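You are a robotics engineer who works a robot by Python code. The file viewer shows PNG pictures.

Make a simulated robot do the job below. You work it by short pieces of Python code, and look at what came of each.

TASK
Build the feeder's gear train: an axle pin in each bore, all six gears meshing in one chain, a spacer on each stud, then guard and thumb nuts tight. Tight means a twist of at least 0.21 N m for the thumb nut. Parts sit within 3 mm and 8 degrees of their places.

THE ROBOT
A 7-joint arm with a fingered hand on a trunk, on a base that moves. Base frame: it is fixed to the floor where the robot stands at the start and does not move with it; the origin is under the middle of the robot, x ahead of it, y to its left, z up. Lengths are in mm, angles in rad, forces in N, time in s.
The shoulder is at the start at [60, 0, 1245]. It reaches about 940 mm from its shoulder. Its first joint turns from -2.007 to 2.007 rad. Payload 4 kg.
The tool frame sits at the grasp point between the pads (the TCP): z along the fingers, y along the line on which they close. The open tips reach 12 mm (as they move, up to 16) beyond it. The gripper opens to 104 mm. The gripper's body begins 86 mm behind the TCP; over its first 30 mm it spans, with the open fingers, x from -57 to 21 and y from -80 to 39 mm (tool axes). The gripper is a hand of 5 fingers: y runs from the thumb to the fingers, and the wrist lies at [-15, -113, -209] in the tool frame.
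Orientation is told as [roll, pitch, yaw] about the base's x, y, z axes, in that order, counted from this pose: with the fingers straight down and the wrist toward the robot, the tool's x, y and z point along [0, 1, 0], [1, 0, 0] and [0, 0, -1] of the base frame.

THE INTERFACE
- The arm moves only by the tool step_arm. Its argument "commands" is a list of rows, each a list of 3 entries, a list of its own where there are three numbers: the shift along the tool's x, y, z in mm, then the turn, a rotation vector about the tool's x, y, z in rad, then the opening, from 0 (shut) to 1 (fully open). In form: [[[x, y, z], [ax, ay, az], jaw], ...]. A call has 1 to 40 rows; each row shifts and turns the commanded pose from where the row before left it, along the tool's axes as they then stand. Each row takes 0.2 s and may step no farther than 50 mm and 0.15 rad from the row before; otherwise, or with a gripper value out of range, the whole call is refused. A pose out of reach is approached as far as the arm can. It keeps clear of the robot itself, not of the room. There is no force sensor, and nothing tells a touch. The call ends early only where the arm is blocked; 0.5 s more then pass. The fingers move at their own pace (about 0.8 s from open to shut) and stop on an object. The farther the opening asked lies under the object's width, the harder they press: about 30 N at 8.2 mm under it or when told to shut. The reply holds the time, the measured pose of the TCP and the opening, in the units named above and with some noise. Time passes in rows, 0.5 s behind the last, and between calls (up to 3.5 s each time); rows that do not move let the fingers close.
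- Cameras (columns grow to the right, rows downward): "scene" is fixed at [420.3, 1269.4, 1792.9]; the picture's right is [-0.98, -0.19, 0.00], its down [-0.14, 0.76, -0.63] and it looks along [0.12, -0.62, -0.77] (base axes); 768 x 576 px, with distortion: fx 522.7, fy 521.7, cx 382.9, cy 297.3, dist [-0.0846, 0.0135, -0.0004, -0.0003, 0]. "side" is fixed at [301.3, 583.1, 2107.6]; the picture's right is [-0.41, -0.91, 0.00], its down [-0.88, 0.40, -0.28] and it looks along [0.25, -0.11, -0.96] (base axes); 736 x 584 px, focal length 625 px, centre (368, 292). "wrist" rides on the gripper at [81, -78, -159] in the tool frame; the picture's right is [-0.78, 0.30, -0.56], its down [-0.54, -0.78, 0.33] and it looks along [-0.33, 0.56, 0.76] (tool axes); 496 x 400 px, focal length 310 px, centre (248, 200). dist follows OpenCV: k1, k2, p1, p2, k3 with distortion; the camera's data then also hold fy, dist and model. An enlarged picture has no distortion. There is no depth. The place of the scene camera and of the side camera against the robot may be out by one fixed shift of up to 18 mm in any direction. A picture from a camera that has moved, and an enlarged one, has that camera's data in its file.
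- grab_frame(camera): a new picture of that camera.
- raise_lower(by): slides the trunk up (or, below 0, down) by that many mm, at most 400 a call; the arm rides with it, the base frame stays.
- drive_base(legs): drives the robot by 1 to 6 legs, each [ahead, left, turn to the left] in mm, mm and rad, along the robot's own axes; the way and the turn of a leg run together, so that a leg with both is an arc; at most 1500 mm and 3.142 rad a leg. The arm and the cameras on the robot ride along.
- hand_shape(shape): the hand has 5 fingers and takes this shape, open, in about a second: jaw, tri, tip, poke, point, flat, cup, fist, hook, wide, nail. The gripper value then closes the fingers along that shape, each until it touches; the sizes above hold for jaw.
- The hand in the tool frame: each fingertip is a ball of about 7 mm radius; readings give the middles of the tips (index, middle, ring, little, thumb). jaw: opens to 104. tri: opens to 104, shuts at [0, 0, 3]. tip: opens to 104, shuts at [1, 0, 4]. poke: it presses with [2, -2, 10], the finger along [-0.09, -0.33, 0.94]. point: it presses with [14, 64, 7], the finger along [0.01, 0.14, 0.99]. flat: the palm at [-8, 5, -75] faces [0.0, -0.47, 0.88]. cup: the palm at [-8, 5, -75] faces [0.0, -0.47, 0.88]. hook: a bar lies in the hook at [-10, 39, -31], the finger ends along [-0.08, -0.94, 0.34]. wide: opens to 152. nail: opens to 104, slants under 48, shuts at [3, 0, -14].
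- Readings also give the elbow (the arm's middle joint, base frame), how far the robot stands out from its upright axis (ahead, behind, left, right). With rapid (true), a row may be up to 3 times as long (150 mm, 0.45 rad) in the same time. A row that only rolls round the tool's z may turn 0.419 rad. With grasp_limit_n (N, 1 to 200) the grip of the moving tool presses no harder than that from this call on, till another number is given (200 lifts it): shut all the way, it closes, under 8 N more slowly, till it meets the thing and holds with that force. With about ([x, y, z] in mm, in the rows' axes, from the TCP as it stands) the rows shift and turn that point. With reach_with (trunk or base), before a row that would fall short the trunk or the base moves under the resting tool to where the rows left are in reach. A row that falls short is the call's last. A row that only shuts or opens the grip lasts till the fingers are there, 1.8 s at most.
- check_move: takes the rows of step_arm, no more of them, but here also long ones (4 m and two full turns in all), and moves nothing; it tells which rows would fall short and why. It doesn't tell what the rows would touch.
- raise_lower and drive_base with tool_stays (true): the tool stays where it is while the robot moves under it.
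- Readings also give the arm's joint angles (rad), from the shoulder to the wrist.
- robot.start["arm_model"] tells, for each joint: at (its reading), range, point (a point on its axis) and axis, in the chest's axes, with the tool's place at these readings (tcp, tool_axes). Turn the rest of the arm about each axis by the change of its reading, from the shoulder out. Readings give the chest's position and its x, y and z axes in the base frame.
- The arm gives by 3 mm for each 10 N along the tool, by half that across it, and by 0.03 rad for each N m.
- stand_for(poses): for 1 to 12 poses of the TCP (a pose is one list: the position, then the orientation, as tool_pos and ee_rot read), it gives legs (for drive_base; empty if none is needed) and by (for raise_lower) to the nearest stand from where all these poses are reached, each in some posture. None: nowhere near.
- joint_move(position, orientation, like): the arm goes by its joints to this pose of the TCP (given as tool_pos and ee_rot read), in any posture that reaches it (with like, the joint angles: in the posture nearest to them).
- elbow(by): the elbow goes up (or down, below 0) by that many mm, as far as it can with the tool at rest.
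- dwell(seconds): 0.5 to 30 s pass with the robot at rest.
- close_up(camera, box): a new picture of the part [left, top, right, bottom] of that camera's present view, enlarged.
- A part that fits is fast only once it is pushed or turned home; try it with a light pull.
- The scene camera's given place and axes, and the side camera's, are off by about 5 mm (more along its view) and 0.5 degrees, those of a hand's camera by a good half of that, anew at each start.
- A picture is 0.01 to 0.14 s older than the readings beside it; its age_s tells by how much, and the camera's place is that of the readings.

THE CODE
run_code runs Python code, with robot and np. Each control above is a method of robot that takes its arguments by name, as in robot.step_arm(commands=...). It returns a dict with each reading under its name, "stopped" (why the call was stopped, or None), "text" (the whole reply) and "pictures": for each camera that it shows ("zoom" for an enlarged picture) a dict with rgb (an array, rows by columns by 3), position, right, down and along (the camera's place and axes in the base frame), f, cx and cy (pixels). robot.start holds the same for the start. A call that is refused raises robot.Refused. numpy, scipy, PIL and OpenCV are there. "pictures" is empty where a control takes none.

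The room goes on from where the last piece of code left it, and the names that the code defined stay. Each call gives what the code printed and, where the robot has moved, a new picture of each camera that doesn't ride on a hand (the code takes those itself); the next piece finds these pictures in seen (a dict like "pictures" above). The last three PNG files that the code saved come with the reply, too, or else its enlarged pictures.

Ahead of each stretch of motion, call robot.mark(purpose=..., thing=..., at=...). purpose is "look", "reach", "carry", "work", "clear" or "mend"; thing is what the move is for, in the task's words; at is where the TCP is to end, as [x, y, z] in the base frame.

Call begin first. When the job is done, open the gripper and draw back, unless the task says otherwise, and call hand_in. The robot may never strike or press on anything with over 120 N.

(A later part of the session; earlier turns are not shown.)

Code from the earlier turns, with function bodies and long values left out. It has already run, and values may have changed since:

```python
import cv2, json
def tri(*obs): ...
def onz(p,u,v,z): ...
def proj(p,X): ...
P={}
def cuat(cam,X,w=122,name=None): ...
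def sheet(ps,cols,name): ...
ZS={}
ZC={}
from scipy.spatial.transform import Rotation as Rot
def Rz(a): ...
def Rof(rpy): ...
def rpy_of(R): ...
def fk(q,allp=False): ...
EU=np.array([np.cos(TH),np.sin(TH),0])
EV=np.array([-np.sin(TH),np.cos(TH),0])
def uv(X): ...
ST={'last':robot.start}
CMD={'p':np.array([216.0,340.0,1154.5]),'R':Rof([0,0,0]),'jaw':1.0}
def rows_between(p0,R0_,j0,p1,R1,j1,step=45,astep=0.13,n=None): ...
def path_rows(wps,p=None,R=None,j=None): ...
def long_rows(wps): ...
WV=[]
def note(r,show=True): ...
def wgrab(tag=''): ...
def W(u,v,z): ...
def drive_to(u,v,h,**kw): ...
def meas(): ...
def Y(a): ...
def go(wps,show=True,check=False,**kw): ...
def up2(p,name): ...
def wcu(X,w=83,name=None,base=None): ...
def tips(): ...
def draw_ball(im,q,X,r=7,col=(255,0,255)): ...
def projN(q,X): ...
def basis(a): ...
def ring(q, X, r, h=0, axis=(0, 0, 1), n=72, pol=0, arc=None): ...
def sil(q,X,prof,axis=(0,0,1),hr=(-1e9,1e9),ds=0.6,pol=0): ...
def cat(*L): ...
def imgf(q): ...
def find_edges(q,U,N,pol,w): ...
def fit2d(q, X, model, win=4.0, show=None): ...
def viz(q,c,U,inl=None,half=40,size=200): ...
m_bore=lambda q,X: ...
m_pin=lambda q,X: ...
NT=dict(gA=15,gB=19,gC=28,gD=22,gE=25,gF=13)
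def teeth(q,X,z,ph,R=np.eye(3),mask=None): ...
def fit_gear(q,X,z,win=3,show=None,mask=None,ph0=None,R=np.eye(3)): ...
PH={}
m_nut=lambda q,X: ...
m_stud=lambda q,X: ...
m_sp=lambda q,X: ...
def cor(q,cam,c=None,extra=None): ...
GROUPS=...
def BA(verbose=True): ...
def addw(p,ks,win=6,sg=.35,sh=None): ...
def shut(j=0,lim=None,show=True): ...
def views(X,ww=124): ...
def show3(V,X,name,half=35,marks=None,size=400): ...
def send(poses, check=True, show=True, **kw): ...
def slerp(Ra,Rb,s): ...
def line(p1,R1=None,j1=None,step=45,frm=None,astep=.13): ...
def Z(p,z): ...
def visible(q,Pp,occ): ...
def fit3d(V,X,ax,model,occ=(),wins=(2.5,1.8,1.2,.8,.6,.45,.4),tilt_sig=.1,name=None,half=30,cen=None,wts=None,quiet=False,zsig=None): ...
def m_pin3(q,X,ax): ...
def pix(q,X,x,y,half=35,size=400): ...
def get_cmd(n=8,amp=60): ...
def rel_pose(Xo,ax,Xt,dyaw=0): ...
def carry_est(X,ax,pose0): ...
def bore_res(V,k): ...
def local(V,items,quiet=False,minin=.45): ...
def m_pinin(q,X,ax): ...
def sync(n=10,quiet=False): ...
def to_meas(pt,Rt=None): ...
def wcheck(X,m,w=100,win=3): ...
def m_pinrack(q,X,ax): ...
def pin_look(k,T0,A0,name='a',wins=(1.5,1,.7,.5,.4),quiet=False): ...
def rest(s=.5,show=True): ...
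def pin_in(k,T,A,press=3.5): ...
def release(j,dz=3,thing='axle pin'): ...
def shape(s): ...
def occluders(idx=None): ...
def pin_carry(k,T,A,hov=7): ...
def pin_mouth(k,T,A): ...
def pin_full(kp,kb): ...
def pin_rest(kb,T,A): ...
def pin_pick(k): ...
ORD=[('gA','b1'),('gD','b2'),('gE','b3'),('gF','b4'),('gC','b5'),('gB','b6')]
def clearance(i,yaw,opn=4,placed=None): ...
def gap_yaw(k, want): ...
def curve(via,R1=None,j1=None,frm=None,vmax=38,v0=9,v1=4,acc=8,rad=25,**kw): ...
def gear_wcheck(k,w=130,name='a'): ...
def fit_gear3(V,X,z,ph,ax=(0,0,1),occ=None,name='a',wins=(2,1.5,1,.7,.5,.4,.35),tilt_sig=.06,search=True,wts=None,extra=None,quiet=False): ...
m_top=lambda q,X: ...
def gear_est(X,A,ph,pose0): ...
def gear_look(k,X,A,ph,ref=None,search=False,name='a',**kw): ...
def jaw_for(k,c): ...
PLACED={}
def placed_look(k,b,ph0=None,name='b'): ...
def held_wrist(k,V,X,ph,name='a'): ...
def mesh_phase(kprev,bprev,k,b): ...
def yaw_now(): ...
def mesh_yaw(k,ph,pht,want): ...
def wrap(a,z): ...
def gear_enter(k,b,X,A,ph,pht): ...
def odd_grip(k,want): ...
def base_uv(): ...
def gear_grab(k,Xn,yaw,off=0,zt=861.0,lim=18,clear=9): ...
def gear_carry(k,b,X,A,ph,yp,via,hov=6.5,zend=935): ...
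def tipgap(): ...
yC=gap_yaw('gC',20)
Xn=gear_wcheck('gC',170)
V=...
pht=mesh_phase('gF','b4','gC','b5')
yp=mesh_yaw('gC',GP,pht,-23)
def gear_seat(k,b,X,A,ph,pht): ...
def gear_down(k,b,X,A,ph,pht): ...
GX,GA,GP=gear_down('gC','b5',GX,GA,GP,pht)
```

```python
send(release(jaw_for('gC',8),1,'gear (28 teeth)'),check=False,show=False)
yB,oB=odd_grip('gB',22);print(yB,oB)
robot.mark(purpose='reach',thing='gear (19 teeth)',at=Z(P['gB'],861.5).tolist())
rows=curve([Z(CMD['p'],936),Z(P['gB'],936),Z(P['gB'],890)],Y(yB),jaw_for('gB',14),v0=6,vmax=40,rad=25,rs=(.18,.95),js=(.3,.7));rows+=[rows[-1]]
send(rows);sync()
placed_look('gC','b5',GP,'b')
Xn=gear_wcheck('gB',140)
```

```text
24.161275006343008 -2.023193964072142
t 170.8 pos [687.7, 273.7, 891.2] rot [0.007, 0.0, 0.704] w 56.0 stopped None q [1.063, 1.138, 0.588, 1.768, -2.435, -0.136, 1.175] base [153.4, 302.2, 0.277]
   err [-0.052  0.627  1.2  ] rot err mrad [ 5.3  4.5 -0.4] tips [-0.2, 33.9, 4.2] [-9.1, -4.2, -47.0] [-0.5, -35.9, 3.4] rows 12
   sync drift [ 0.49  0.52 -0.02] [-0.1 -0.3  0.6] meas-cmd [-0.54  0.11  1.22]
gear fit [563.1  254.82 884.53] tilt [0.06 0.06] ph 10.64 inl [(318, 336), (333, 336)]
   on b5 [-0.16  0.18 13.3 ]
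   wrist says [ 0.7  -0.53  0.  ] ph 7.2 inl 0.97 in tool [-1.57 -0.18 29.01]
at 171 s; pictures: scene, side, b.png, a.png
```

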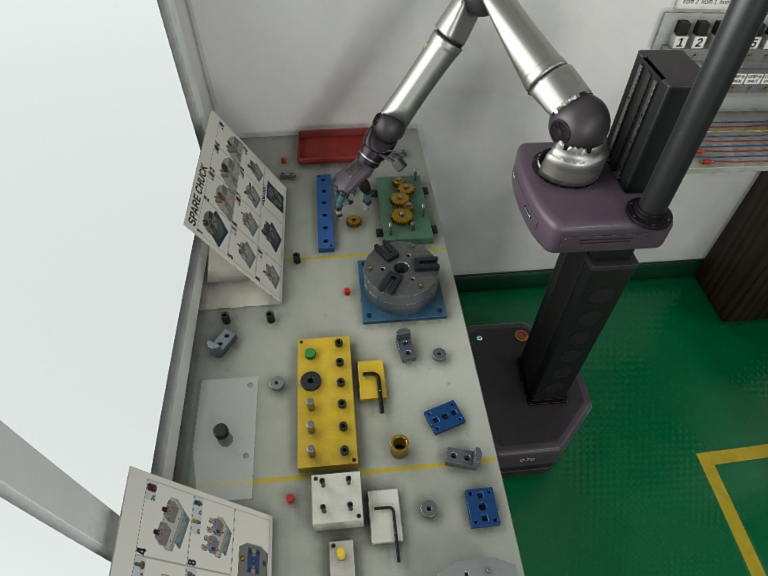

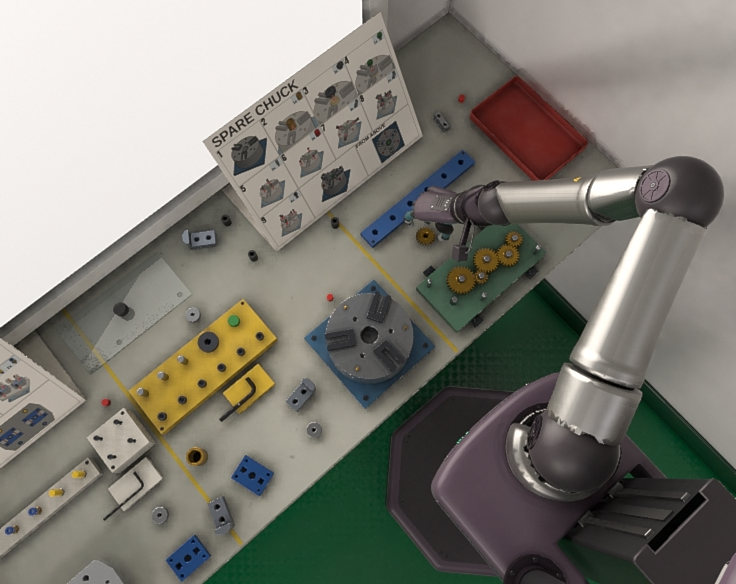

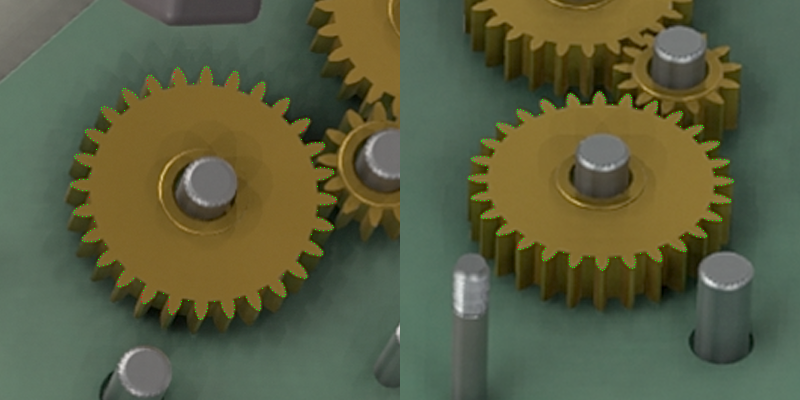

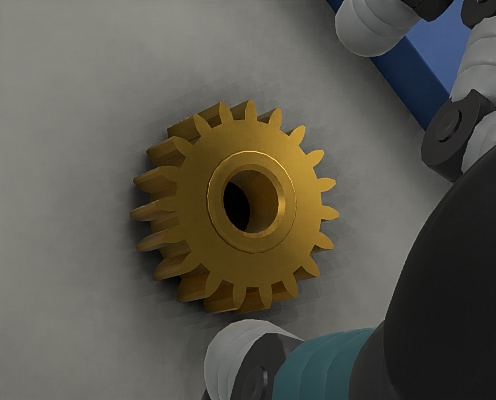

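```python
V=gear_grab('gB',Xn,yB,oB,zt=861.7,lim=18,clear=10);print(tipgap())
if tipgap()>2*19+13: shut(0,18);V=views(Xn,180);print(tipgap())
GX,GA,GP=held_wrist('gB',V,Xn,PH['gB'],'b')
pht=mesh_phase('gC','b5','gB','b6');yp=mesh_yaw('gB',GP,pht,39);print(np.degrees(pht),yp,clearance(5,yp))
assert 42<tipgap()<52
robot.mark(purpose='carry',thing='gear (19 teeth)',at=Z(P['b6'],884).tolist())
GX,GA,GP=gear_carry('gB','b6',GX,GA,GP,yp,[Z(CMD['p'],940)],zend=942);print('phase error deg',np.degrees(wrap(GP-pht,19)))
```

```text
t 172.3 pos [690.7, 271.0, 861.6] rot [0.007, 0.0, 0.704] w 51.2 stopped None q [1.07, 1.229, 0.592, 1.719, -2.438, -0.112, 1.121] base [153.5, 302.2, 0.277]
   err [0.721 0.043 0.389] rot err mrad [ 5.3  4.5 -0.4] tips [0.6, 33.6, 2.7] [-9.1, -4.2, -47.0] [0.8, -33.7, 2.6] rows 5
   aim in tool [ 0.61 -0.71 -0.58]
t 173.3 pos [691.1, 273.2, 863.6] rot [0.004, -0.005, 0.706] w 30.1 stopped None q [1.073, 1.229, 0.597, 1.719, -2.438, -0.112, 1.119] base [153.5, 302.3, 0.277]
   tips [-1.3, 26.3, 5.2] [-9.1, -4.2, -47.0] [0.3, -26.1, 2.3]
52.504571229560575
t 174.1 pos [691.4, 271.2, 862.8] rot [0.005, -0.001, 0.706] w 29.7 stopped None q [1.072, 1.229, 0.593, 1.719, -2.438, -0.112, 1.121] base [153.5, 302.2, 0.277]
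   tips [1.6, 20.6, 4.2] [-9.0, -3.7, -54.5] [-0.5, -23.6, 2.1]
44.29966139825451
   held: in tool [3.22 1.15 0.63] ph 14.1 0.83
14.70704752349727 43.83597760766297 (np.float64(9.291068598464296), 's2')
t 176.7 pos [531.7, 286.1, 914.1] rot [0.001, 0.001, 1.045] w 29.7 stopped None q [1.307, 1.004, 0.604, 2.155, -2.433, -0.216, 0.738] base [153.5, 302.3, 0.277]
   err [-0.493  0.596 -0.083] rot err mrad [-0.4  1.4 -2.8] tips [1.9, 20.2, 3.5] [-9.0, -1.6, -57.9] [0.9, -23.3, 2.5] rows 12
   sync drift [-0.19 -0.1  -0.21] [ 0.8 -0.3  0. ] meas-cmd [-0.3   0.7   0.13]
   wrist shift [1.04 0.17] 0.91
gear fit [527.64 290.06 914.1 ] tilt [-1.13  1.32] ph 14.31 inl [(124, 186), (119, 167), (165, 169)]
   bottom - pin top [-2.08  1.65  7.06]
phase error deg -0.39622227510341285
at 177 s; pictures: scene, side, b.png, a.png
```

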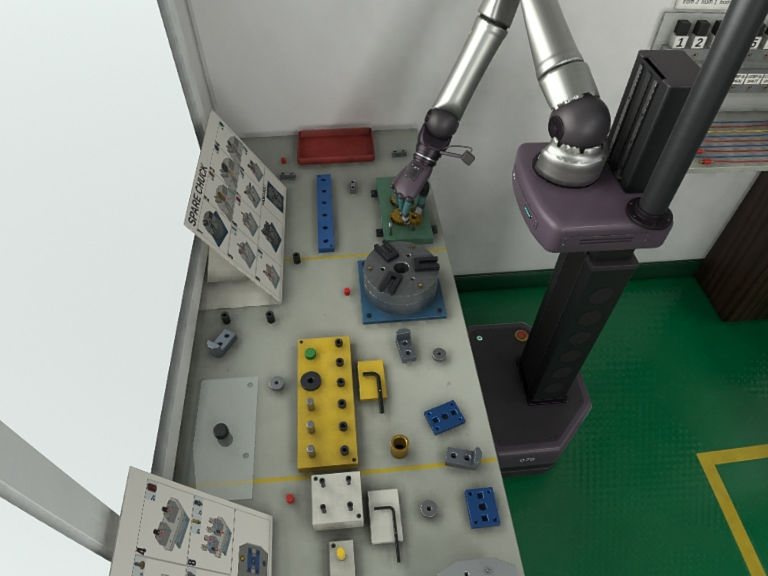

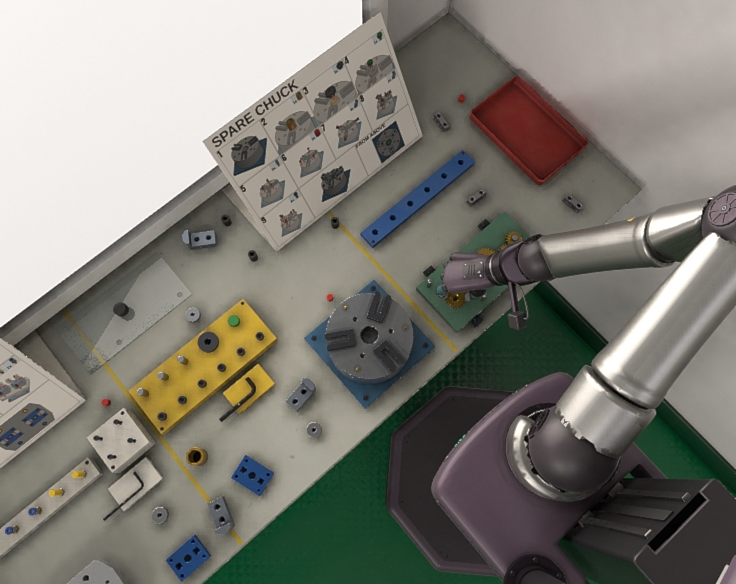

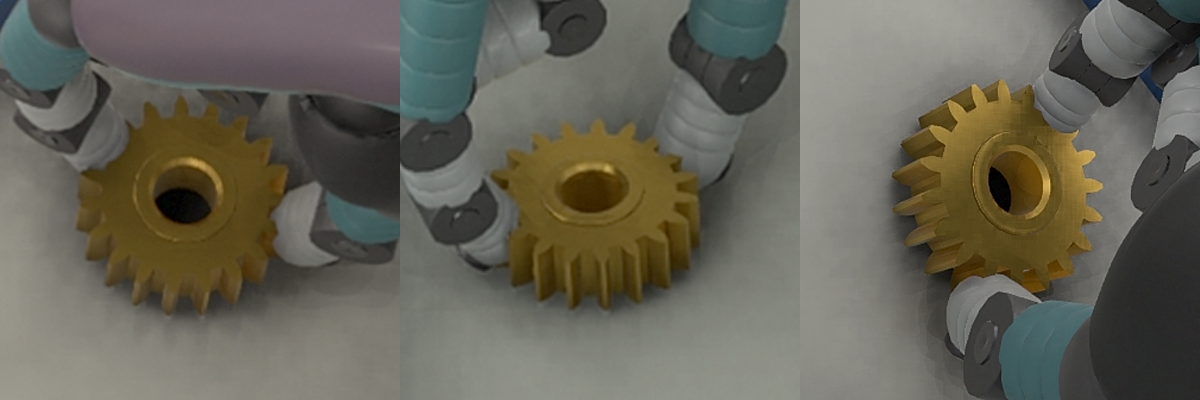

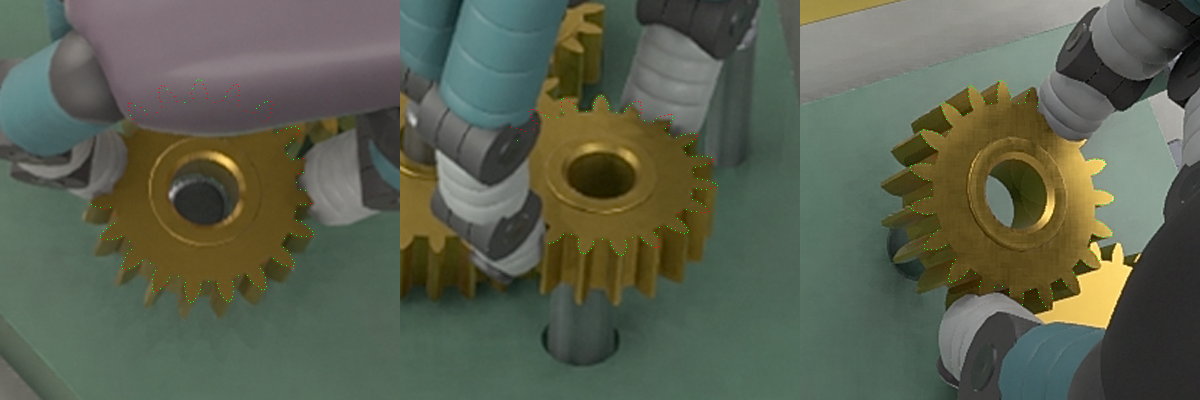

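```python
GX,GA,GP=gear_down('gB','b6',GX,GA,GP,pht)
```

```text
t 178.2 pos [534.9, 283.9, 899.4] rot [0.032, -0.01, 1.05] w 29.7 stopped None q [1.278, 1.042, 0.559, 2.105, -2.438, -0.264, 0.738] base [153.5, 302.3, 0.277]
   err [0.626 0.21  0.249] rot err mrad [ 1.2  3.1 -4.6] tips [1.9, 20.2, 3.5] [-9.0, -1.6, -57.9] [0.9, -23.3, 2.5] rows 6
   wrist shift [0.71 1.67] 0.98
gear fit [529.83 287.36 900.23] tilt [0.05 0.18] ph 14.74 inl [(138, 189), (122, 174), (164, 169)]
   bottom - bore [-0.17 -0.79 15.78] phase err 0.04
t 179.4 pos [535.4, 283.6, 884.6] rot [0.032, -0.01, 1.05] w 29.7 stopped None q [1.276, 1.1, 0.555, 2.082, -2.436, -0.236, 0.707] base [153.5, 302.2, 0.277]
   err [ 1.009 -0.645  2.528] rot err mrad [ 1.2  3.1 -4.6] tips [1.9, 20.2, 3.5] [-9.0, -1.6, -57.9] [1.8, -23.4, 3.5] rows 5
   wrist shift [1.63 0.43] 0.95
gear fit [530.16 287.77 884.45] tilt [0.34 0.14] ph 14.48 inl [(138, 190), (137, 174), (167, 170)]
   top - bore [ 0.18 -0.34 13.2 ] phase err -0.23
at 179 s; pictures: scene, side, b.png, a.png
```

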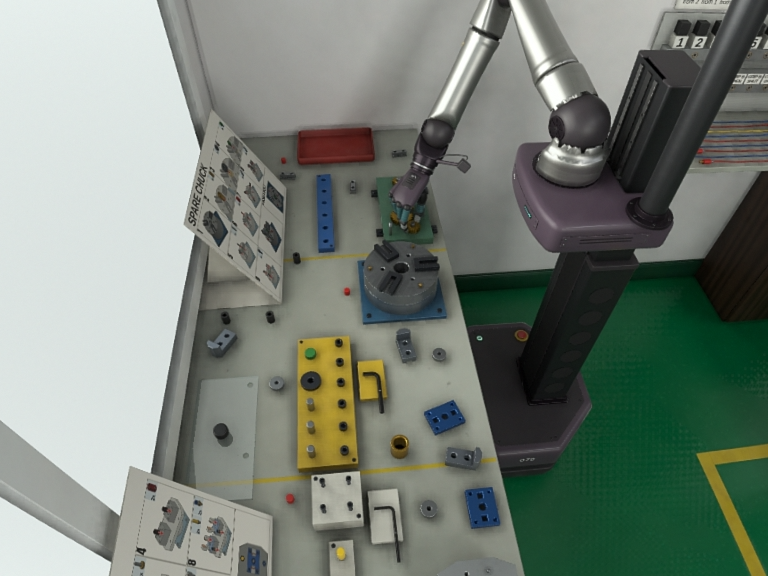

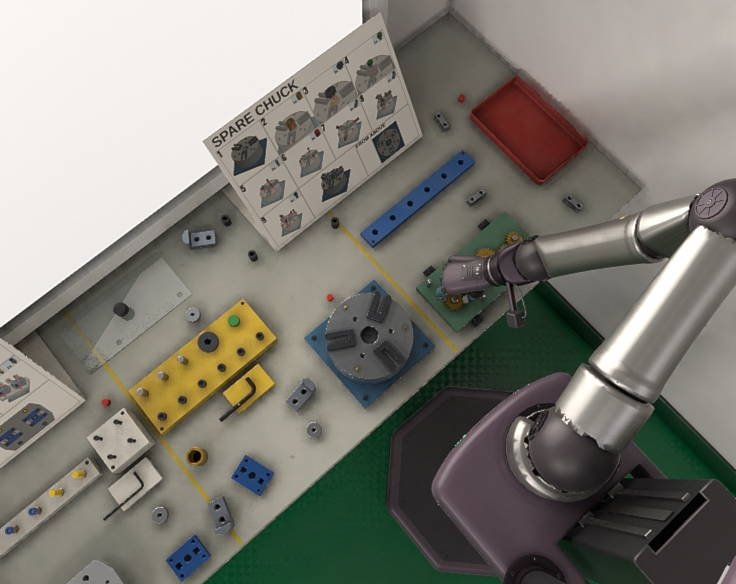

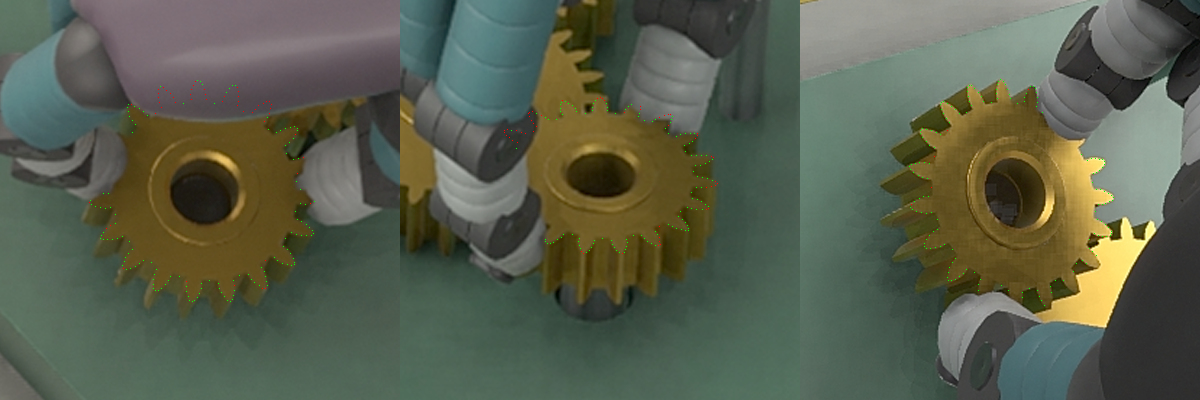

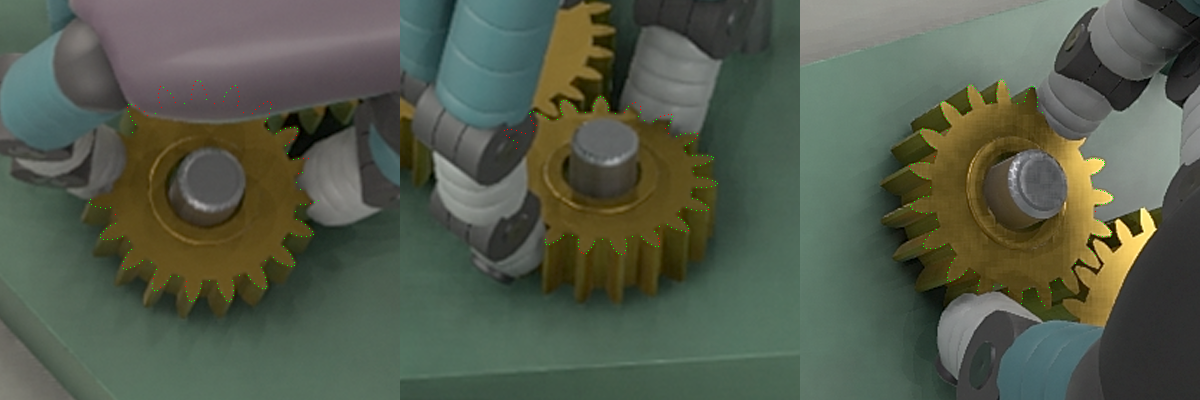

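```python
def hand_model(h=16,three=False):
    S_=[]
    a=np.array([0,h,4.]);S_+=[(a,a+[0,10,-14],7.8),(a+[0,10,-14],a+[2,22,-33],9.5),(a+[2,22,-33],np.array([9,32,-78.]),10)]
    a=np.array([0,-h,2.5]);S_+=[(a,a+[0,-8,-21],8),(a+[0,-8,-21],a+[0,-10,-48],10),(a+[0,-10,-60],np.array([0,-38,-95.]),17)]
    for x,dz in ((-9,0),(-26,-2),(-42,-10)):
        k=np.array([x*1.1,32+dz,-80.+dz]);b=np.array([x,30+dz,-38.+dz]);c=np.array([x,5+dz*.5,-38.+dz]);S_+=[(k,b,10),(b,c,9.5)]
    for x in (10,-16,-44): S_+=[(np.array([x,26 if x>-40 else 16,-84. if x>-40 else -92]),np.array([x*.7-5,-50,-135.]),14)]
    S_+=[(np.array([-15,-55,-135.]),np.array([-15,-113,-209.]),40),(np.array([-15,-113,-209.]),np.array([-15,-113,-209.]),55),(np.array([81,-78,-159.]),np.array([86,-86,-171.]),22),(np.array([81,-86,-171.]),np.array([15,-86,-171.]),10)]
    return S_
p,R=meas();ims=[]
for cam in('scene','side'):
    q=cor(cuat(cam,p+R@[0,-30,-80],170),cam);im=q['rgb'][:576,:736].copy()
    for a,b,r in hand_model(22):
        for t in np.linspace(0,1,3): draw_ball(im,q,p+R@(a+(b-a)*t),r,(255,255,0))
    ims.append(im)
sheet(ims,2,'a')
```

```text
at 179 s; pictures: a.png
```

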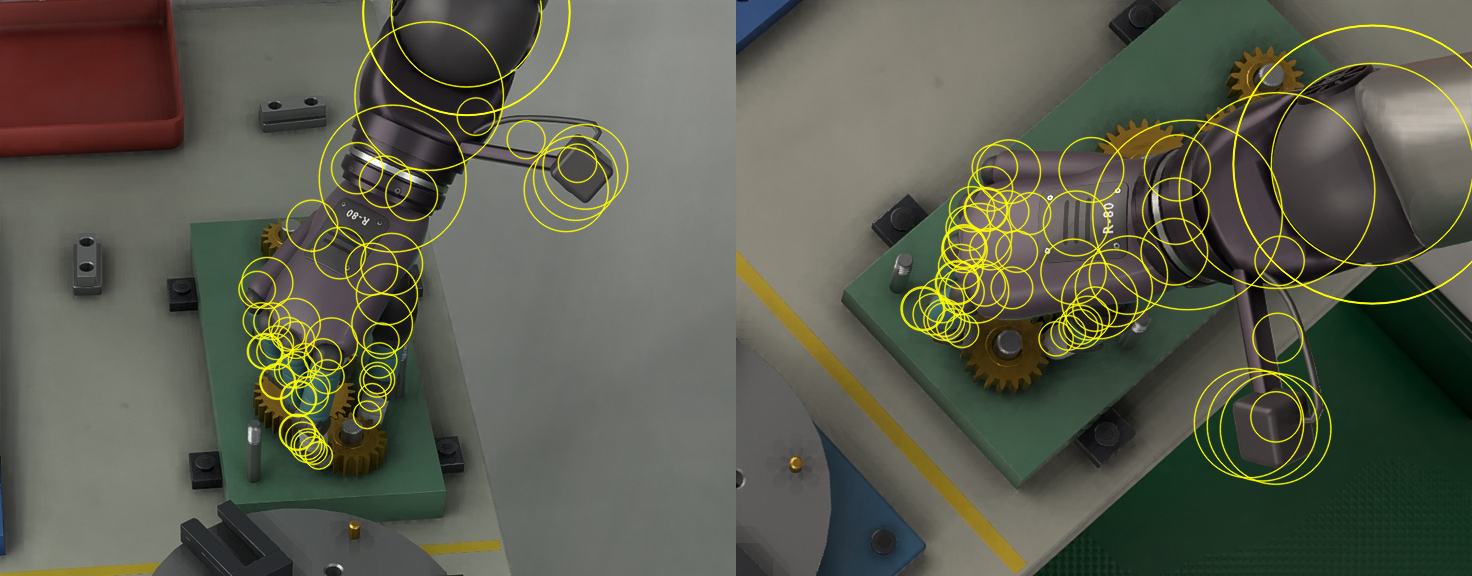

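```python
def YR(yaw,roll=0,pitch=0):
    # roll>0 leans the hand toward tool +x (left); pitch>0 lowers the wrist
    return Y(yaw)@Rot.from_rotvec([0,-np.radians(roll),0]).as_matrix()@Rot.from_rotvec([-np.radians(pitch),0,0]).as_matrix()
print(YR(0,25)@[0,0,-100]@EV, YR(0,0,10)@[0,0,-100]@EU)
def box_d(X,o,A,lo,hi):
    l=(X-o)@A;return np.linalg.norm(np.maximum(np.maximum(lo-l,l-hi),0),axis=1)
ub=np.array([148,0,263.]);Lb=np.linalg.norm(ub);ub=W(*(ub/Lb));AB=np.stack([EU,EV,[0,0,1]],1)
BOX={'sign':(W(920,0,851),np.stack([ub,EV,np.cross(ub,EV)],1),np.array([0,-88,-5]),np.array([Lb,331,1])),
 'signbase':(np.zeros(3),AB,np.array([920,-88,849]),np.array([1130,331,854])),
 'support':(np.zeros(3),AB,np.array([1040,-50,849]),np.array([1110,285,1060])),
 'yellow':(np.zeros(3),AB,np.array([763,448,849]),np.array([875,740,905])),
 'jaw':(np.zeros(3),AB,np.array([1010,402,849]),np.array([1080,480,897])),
 'jaw2':(np.zeros(3),AB,np.array([615,465,849]),np.array([685,520,897])),
 'chuck':(np.zeros(3),AB,np.array([558,224,849]),np.array([728,394,942])),
 'rack':(np.zeros(3),AB,np.array([797,-122,849]),np.array([830,165,864])),
 'sill':(np.zeros(3),AB,np.array([1115,-120,870]),np.array([1300,2000,2000]))}
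def hand_clear(p,R,h=21,skip=()):
    pts=[];rs=[]
    for a,b,r in hand_model(h):
        for t in np.linspace(0,1,4): pts.append(p+R@(a+(b-a)*t));rs.append(r)
    pts=np.array(pts);rs=np.array(rs)
    return min((round(float((box_d(pts,*B)-rs).min())),k) for k,B in BOX.items() if k not in skip)
for k in ('sp1','sp2','sp3'):
    for roll in (0,15,25,35):
        print(k,roll,[(y,)+min(hand_clear(Z(P[k],z),YR(y,roll),skip=('signbase',)) for z in (870,890,910,930)) for y in (-60,-40,-20,0,20,40)])
```

```text
42.261826174069945 -17.364817766693033
sp1 0 [(-60, 21, 'sign'), (-40, 15, 'sign'), (-20, 9, 'sign'), (0, 7, 'sign'), (20, 10, 'sign'), (40, 15, 'sign')]
sp1 15 [(-60, 18, 'sign'), (-40, 10, 'sign'), (-20, 6, 'sign'), (0, 6, 'sign'), (20, 11, 'sign'), (40, 16, 'sign')]
sp1 25 [(-60, 1, 'sign'), (-40, 6, 'sign'), (-20, 3, 'sign'), (0, 5, 'sign'), (20, 11, 'sign'), (40, 16, 'chuck')]
sp1 35 [(-60, -8, 'sign'), (-40, 2, 'sign'), (-20, 1, 'sign'), (0, 4, 'sign'), (20, 3, 'chuck'), (40, -10, 'chuck')]
sp2 0 [(-60, 0, 'sign'), (-40, 2, 'sign'), (-20, 2, 'sign'), (0, -6, 'sign'), (20, -2, 'sign'), (40, 5, 'sign')]
sp2 15 [(-60, 4, 'sign'), (-40, 8, 'sign'), (-20, 8, 'sign'), (0, 9, 'sign'), (20, 14, 'sign'), (40, 16, 'sign')]
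sp2 25 [(-60, 6, 'sign'), (-40, 13, 'sign'), (-20, 16, 'sign'), (0, 19, 'sign'), (20, 25, 'sign'), (40, 25, 'sign')]
sp2 35 [(-60, 8, 'sign'), (-40, 20, 'sign'), (-20, 18, 'jaw'), (0, 19, 'jaw'), (20, 27, 'jaw'), (40, 24, 'sign')]
sp3 0 [(-60, -10, 'sign'), (-40, -13, 'sign'), (-20, -10, 'sign'), (0, -12, 'sign'), (20, -26, 'sign'), (40, -40, 'sign')]
sp3 15 [(-60, -14, 'sill'), (-40, -4, 'jaw'), (-20, 3, 'jaw'), (0, 11, 'jaw'), (20, -3, 'jaw'), (40, -12, 'sign')]
sp3 25 [(-60, -22, 'sill'), (-40, -8, 'jaw'), (-20, -2, 'jaw'), (0, 4, 'jaw'), (20, -8, 'jaw'), (40, -10, 'jaw')]
sp3 35 [(-60, -22, 'sill'), (-40, -10, 'jaw'), (-20, -7, 'jaw'), (0, -2, 'jaw'), (20, -10, 'jaw'), (40, -10, 'jaw')]
at 179 s; pictures: none, as the robot has not moved
```

```python
send(release(jaw_for('gB',8),1,'gear (19 teeth)'),check=False,show=False)
robot.mark(purpose='reach',thing='spacer',at=Z(P['sp1'],870).tolist())
rows=curve([Z(CMD['p'],940),Z(P['sp1']-12*EU,942),Z(P['sp1']-2*EU,898)],Y(36),.29,v0=6,vmax=42,rad=25,js=(.3,.7));rows+=[rows[-1]]
send(rows);sync()
SPP=[(8.6,0),(8.95,-.35),(8.95,-24.25),(8.6,-24.6)]
def m_sp3(q,X,ax): return cat(sil(q,X,SPP,ax,ds=.6),ring(q,X,4.35,-1.2,ax,n=30,arc='far'),ring(q,X,8.8,-.1,ax,n=48,arc='near'))
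def sp_wcheck(k,name='a'):
    wgrab();q=cor(wcu(P[k]-[0,0,8],124,base=cor(WV[-1],'wrist')),'wrist');occ=occluders();sh=[]
    def m(q,X):
        Pp,N,pol=m_sp3(q,X,[0,0,1]);v=visible(q,Pp,occ);return Pp[v],N[v],pol[v]
    c,rms,inl,_=fit2d(q,P[k],m,4,show=sh);Xn=onz(q,*c,P[k][2]);p,R=meas()
    print('   wrist says',(Xn-P[k]).round(2),'inl',round(inl,2),'in tool',(R.T@(Xn-p)).round(2));sheet([q['rgb'],np.vstack([sh[0],sh[0]*0])] if False else [np.hstack([q['rgb'],cv2.resize(sh[0],(400,400))])],1,name);return Xn
Xn=sp_wcheck('sp1')
for k,b in ORD: placed_look(k,b,PLACED[k][1] if k in PLACED else GP,None)
cuat('side',(P['b1']+P['b6'])/2+[0,0,12],135,'b');
```

```text
t 185.4 pos [790.0, 436.8, 898.4] rot [0.001, 0.002, 0.915] w 31.6 stopped None q [0.443, 1.15, 0.305, 1.395, -2.321, -0.353, 1.393] base [153.5, 302.3, 0.277]
   err [-1.03   0.355  0.4  ] rot err mrad [-1.   2.   3.9] tips [0.7, 21.7, 2.3] [-9.3, -3.2, -47.4] [-0.2, -22.8, 3.4] rows 15
   sync drift [0.18 0.2  0.11] [-2.6 -2.4  0. ] meas-cmd [-1.21  0.16  0.29]
   wrist says [ 0.67 -1.03  0.  ] inl 0.96 in tool [-3.4   1.6  24.79]
gear fit [597.15 114.81 884.83] tilt [0.1  0.06] ph 11.15 inl [(16, 192), (179, 192)]
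   on b1 [ 0.06  0.38 13.65]
gear fit [571.11 142.67 884.5 ] tilt [-0.01 -0.05] ph 16.2 inl [(94, 264), (261, 264)]
   on b2 [-0.02  0.22 13.29]
gear fit [579.91 188.25 884.29] tilt [0.05 0.14] ph 4.36 inl [(292, 300), (291, 300)]
   on b3 [-0.34 -0.48 13.03]
gear fit [552.27 215.03 884.35] tilt [0.08 0.25] ph 5.06 inl [(140, 156), (130, 156)]
   on b4 [-0.14  0.17 13.09]
gear fit [563.07 254.79 884.55] tilt [0.12 0.08] ph 10.97 inl [(325, 336), (333, 336)]
   on b5 [-0.19  0.15 13.32]
gear fit [529.8  287.83 884.68] tilt [0.12 0.24] ph 17.31 inl [(209, 228), (226, 228)]
   on b6 [-0.18 -0.28 13.43]
at 185 s; pictures: scene, side, a.png, b.png
```

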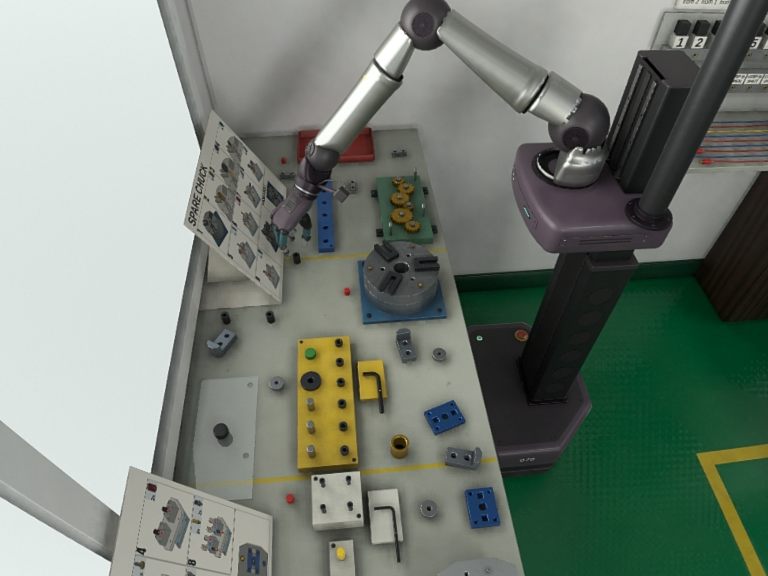

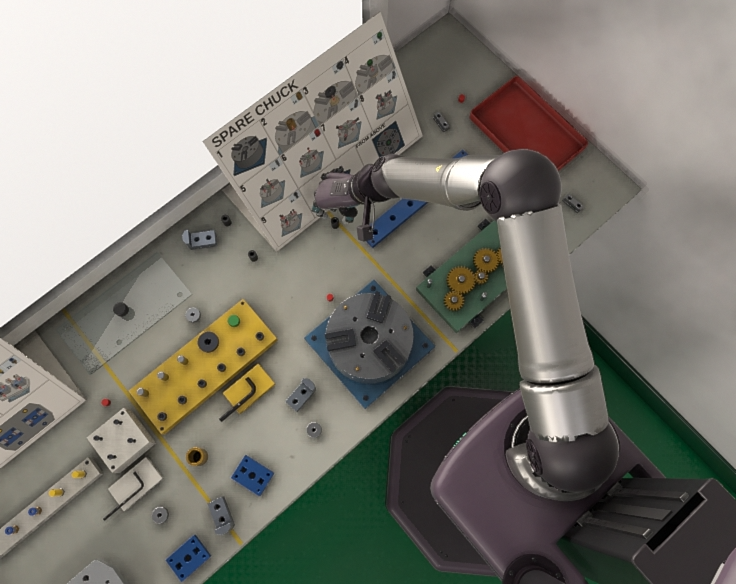

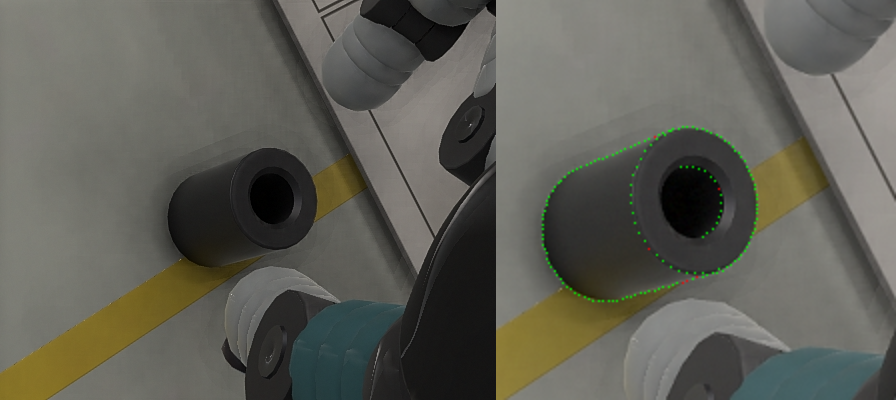

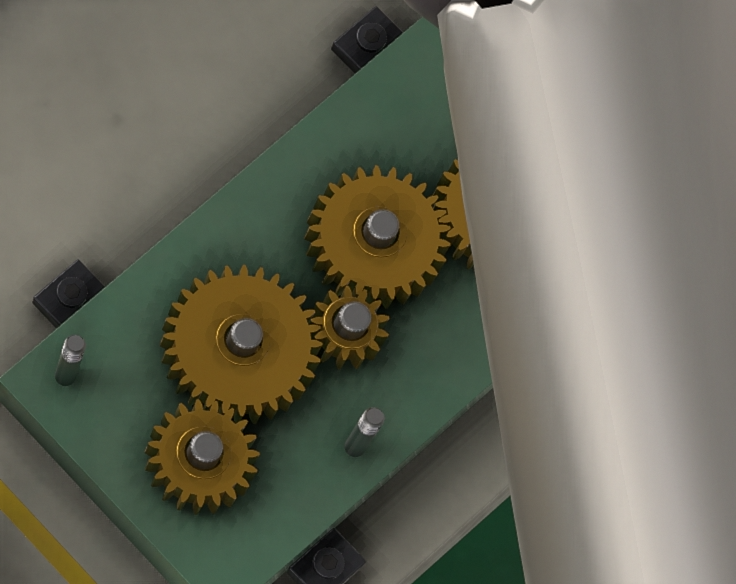

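```python
STP=[(2.9,0),(3.95,-1.2),(3.95,-37)]
def m_stud3(q,X,ax=(0,0,1),lo=-35): return cat(sil(q,X,STP,ax,hr=(lo,0),ds=.5),ring(q,X,2.9,0,ax,n=24))
ims=[]
for k in GROUPS[5]:
    X,A=fit3d([cor(ZS[k],'side'),cor(ZC[k],'scene')],P[k],[0,0,1],m_stud3,tilt_sig=1e-4,cen=-12,half=22,wins=(1.2,.8,.6,.4,.35));print(k,(X-P[k]).round(2));ims+=ST['ims'];P[k]=X
sheet([cv2.resize(i,(300,300)) for i in ims],6,'b')
def sp_grab(k,Xn,R1,zt=870,lim=12):
    p,R=meas();e=p-CMD['p'];g=Z(Xn,zt)-R1@[.4,.5,0]-.4*e;j0=CMD['jaw']
    rows=curve([Z(g,CMD['p'][2]-.3*(CMD['p'][2]-zt)),g],R1,j0,v0=6,v1=4,acc=5,vmax=16,rad=6,rs=(0,.5));rows+=[(g,R1,.25)]
    send(rows);p,R=meas();e=R.T@(Z(Xn,p[2])-p)-[.4,.5,0];print('   off aim',e.round(2))
    if abs(e[0])>2 or abs(e[1])>2.5:
        send([(CMD['p']+.65*R@e,R1,.215)],check=False)
    shut(0,lim)
    if tipgap()>30.5: shut(0,lim)
    V=views(Xn-[0,0,10],150);occ=occluders()
    X,A=fit3d(V[1:],Xn,[0,0,1],m_sp3,occ,name='a',cen=-10,half=30,tilt_sig=.03);p,R=meas();print('   in tool',(R.T@(X-p)).round(2),'gap',tipgap().round(1));return X,A
SX,SA=sp_grab('sp1',Xn,Y(36))
```

```text
fit [555.24  85.66 908.55] tilt deg [ 0. -0.] inl [(65, 105), (107, 155)] sd [0.04 0.14 0.17] [0.01 0.01]
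s1top [-0.94  2.05  0.85]
fit [511.13 231.88 907.7 ] tilt deg [0. 0.] inl [(50, 92), (105, 148)] sd [0.04 0.12 0.15] [0.01 0.01]
s2top [-0.45  1.    0.  ]
fit [580.83 318.86 908.67] tilt deg [-0. -0.] inl [(53, 89), (104, 144)] sd [0.04 0.09 0.18] [0.01 0.01]
s3top [-0.89  0.84  0.97]
t 187.5 pos [795.0, 434.6, 869.9] rot [0.001, 0.002, 0.915] w 24.2 stopped None q [0.445, 1.227, 0.311, 1.342, -2.307, -0.342, 1.349] base [153.5, 302.3, 0.277]
   err [ 0.888 -0.671  0.016] rot err mrad [-1.   2.   3.9] tips [-0.5, 17.6, 4.7] [-9.3, -3.9, -46.9] [0.1, -18.7, 2.9] rows 5
   off aim [ 1.53 -0.25  0.  ]
t 188.5 pos [795.0, 434.6, 869.9] rot [0.001, 0.002, 0.915] w 14.8 stopped None q [0.445, 1.227, 0.311, 1.342, -2.307, -0.342, 1.349] base [153.5, 302.3, 0.277]
   tips [1.2, 12.9, 3.8] [-8.9, -4.0, -48.6] [0.1, -14.2, 1.6]
fit [792.24 435.35 872.24] tilt deg [1.35 0.08] inl [(127, 143), (81, 133)] sd [0.07 0.07 0.08] [0.28 0.26]
   in tool [ 2.65 -1.09 -2.33] gap 27.2
at 188 s; pictures: scene, side, b.png, a.png
```

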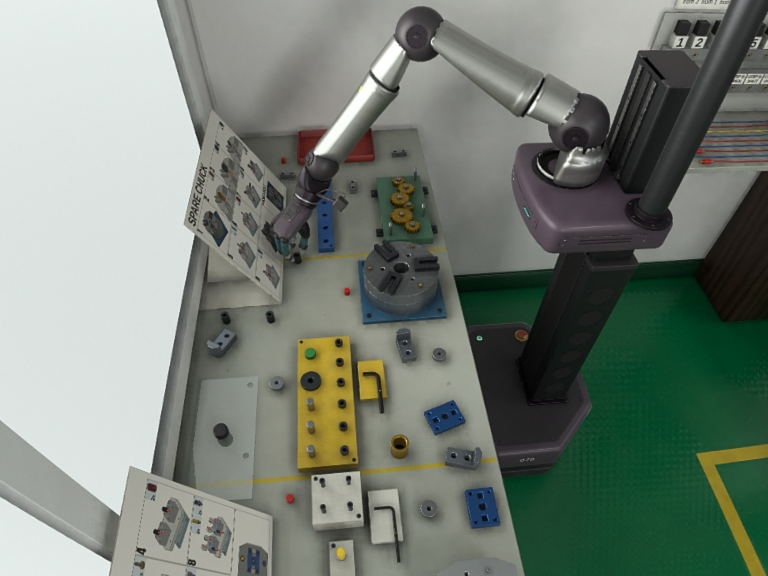

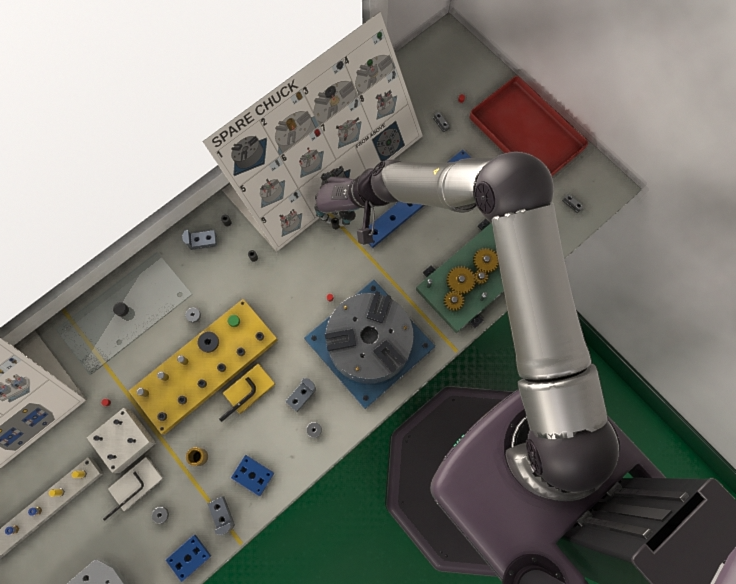

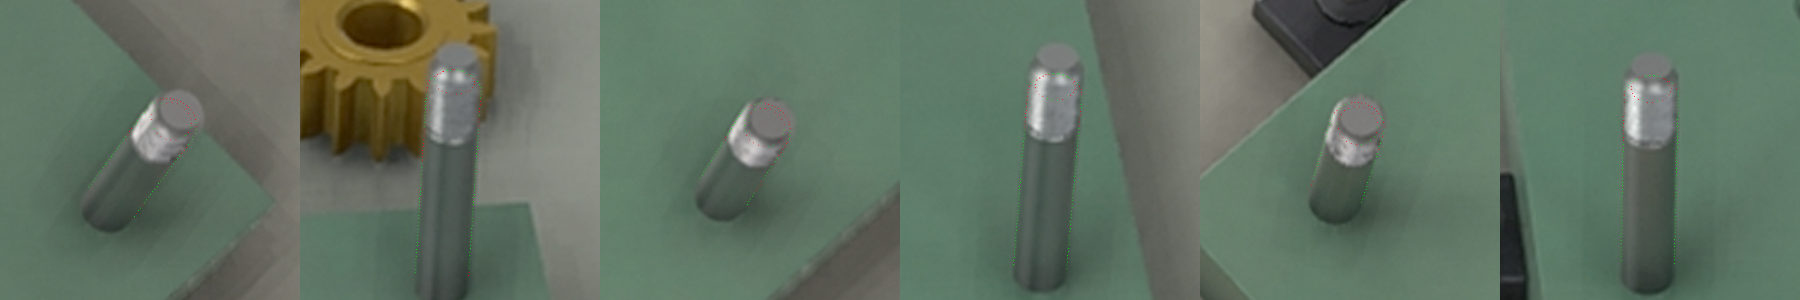

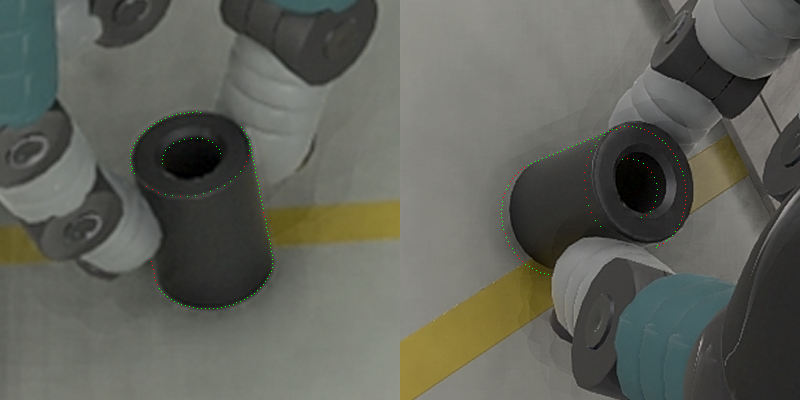

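```python
ims=[];SB={}
for k in GROUPS[5]:
    Vv=[cor(ZS[k],'side'),cor(ZC[k],'scene')]
    mb=lambda q,X,ax:cat(sil(q,X,[(3.95,0),(3.95,26)],ax,hr=(0,24),ds=.4))
    X,A=fit3d(Vv,Z(P[k],871.25),[0,0,1],mb,tilt_sig=1e-4,zsig=.01,cen=20,half=22,wins=(1.5,1.2,.8,.6,.4,.35));SB[k]=X;print(k,uv(X).round(2))
    for q in Vv:
        sc=q['f']/((X-q['position'])@q['along']);U=np.vstack([projN(q,ring(q,X,3,h,n=24)[0]) for h in (40,)]+[projN(q,ring(q,X,4,h,n=24,arc='near')[0]) for h in (0,29)])
        ims.append(viz(q,projN(q,X+[0,0,20]),U,half=20*sc,size=400))
sheet(ims[0::2]+ims[1::2],3,'b')
```

```text
fit [555.24  85.56 871.25] tilt deg [0. 0.] inl [(76, 82), (118, 125)] sd [0.03 0.07 0.01] [0.01 0.01]
s1top [557.07 -72.75 871.25]
fit [511.12 231.85 871.25] tilt deg [0. 0.] inl [(55, 69), (118, 118)] sd [0.03 0.07 0.01] [0.01 0.01]
s2top [555.51  80.05 871.25]
fit [580.86 318.78 871.25] tilt deg [0. 0.] inl [(59, 68), (115, 115)] sd [0.03 0.06 0.01] [0.01 0.01]
s3top [646.73 144.07 871.25]
at 188 s; pictures: b.png
```

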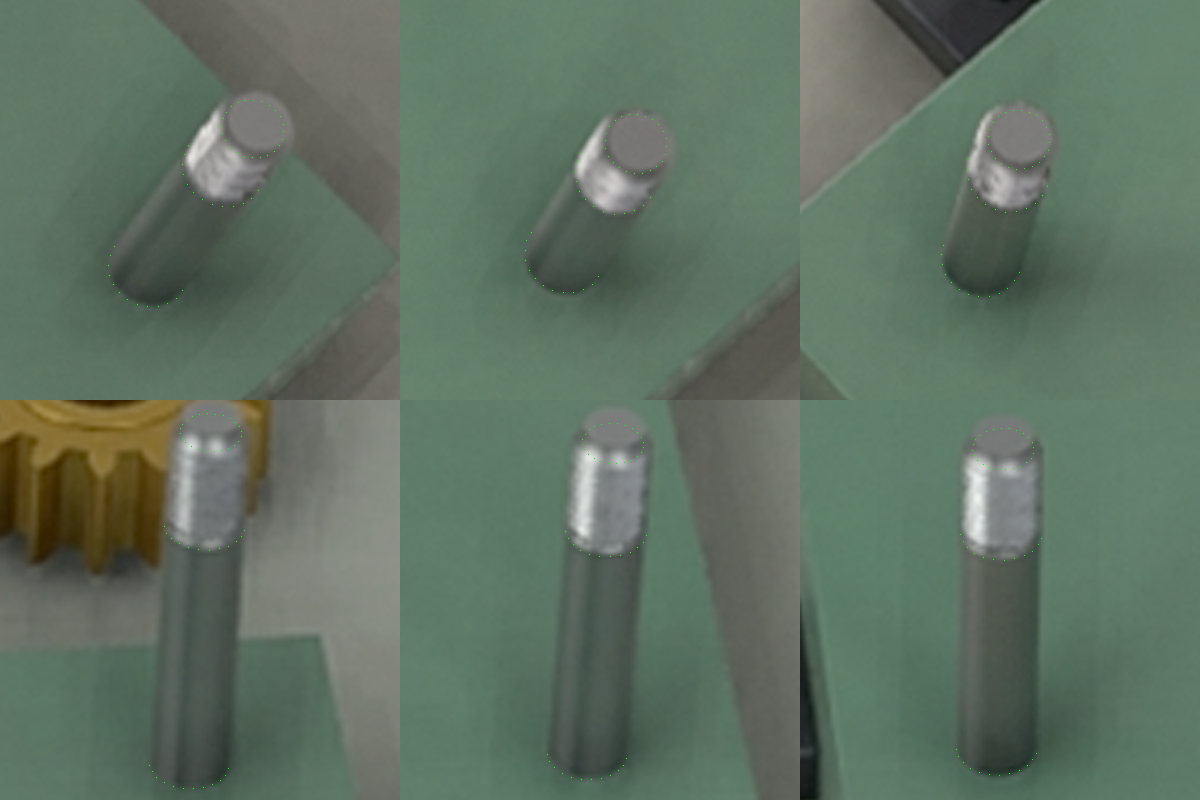

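```python
for k in GROUPS[5]: P[k]=SB[k]+[0,0,41.2]
STP=[(3,0),(3.95,-1.1),(3.95,-41.2)]
def sp_look(s,X,A,name='a',wins=(2.5,1.8,1.2,.8,.6,.45,.4),side=True):
    V=views(X-[0,0,25],190);occ=occluders();q=dict(V[2])
    o2=occ+[(X-3*A,X-22*A,9.5)]
    def m(q,Xs):
        Pp,N,pol=sil(q,Xs,STP,ds=.5);v=visible(q,Pp,o2);return Pp[v],N[v],pol[v]
    c,rms,inl,_=fit2d(q,P[s],m,2.5);d=c-projN(q,P[s]);print('   wrist on stud',(d*((P[s]-q['position'])@q['along'])/q['f']).round(2),round(inl,2))
    if inl>.5: q['cx']+=d[0];q['cy']+=d[1]
    V=[V[0],V[1],q]
    c,rms,inl,_=fit2d(V[1],X,lambda q,X_:tuple(a[visible(q,m_sp3(q,X_,A)[0],occ)] for a in m_sp3(q,X_,A)),4)
    c2,rms,inl2,_=fit2d(V[2],X,lambda q,X_:tuple(a[visible(q,m_sp3(q,X_,A)[0],occ)] for a in m_sp3(q,X_,A)),4)
    X,e=tri((V[1],*c),(V[2],*c2))
    X,A=fit3d(V if side else V[1:],X,A,m_sp3,occ,name=name,cen=-22,half=36,wins=wins,tilt_sig=.06);print('   bottom - stud top',(X-24.6*A-P[s]).round(2));ST['V']=V
    return X,A
def sp_carry(s,X,A,R1,via,hov=6,zend=958,**kw):
    robot.mark(purpose='carry',thing='spacer',at=Z(P[s],892).tolist())
    pose0=meas();tt=pose0[1].T@(X-24.6*A-pose0[0]);tgt=P[s]+[0,0,hov]-R1@tt
    rows=curve(list(via)+[Z(tgt,zend),tgt],R1,v0=6,vmax=44,rad=28,rs=(.15,.85));rows+=[rows[-1]]
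    send(rows);sync();return sp_look(s,*carry_est(X,A,pose0),**kw)
SX,SA=sp_carry('s1top',Z(SX,873.3),np.array([0,0,1.]),Y(15),[Z(CMD['p']-8*EU,950)])
```

```text
t 192.9 pos [556.6, 84.8, 939.2] rot [-0.001, 0.0, 0.547] w 14.9 stopped None q [1.473, 0.906, 0.389, 1.888, -2.321, -0.475, 0.885] base [153.5, 302.2, 0.277]
   err [-0.901  0.95  -0.455] rot err mrad [-0.9 -0.5  2.5] tips [1.2, 12.9, 3.8] [-8.4, -2.3, -58.5] [1.2, -13.0, 2.0] rows 18
   sync drift [ 0.33 -0.26 -0.29] [ 0.5 -0.4  0.5] meas-cmd [-1.24  1.21 -0.17]
   wrist on stud [0.82 1.15] 0.88
fit [555.64  87.52 943.68] tilt deg [1.19 0.56] inl [(110, 124), (119, 152), (91, 117)] sd [0.05 0.06 0.07] [0.22 0.18]
   bottom - stud top [-0.11  1.72  6.63]
at 193 s; pictures: scene, side, a.png
```

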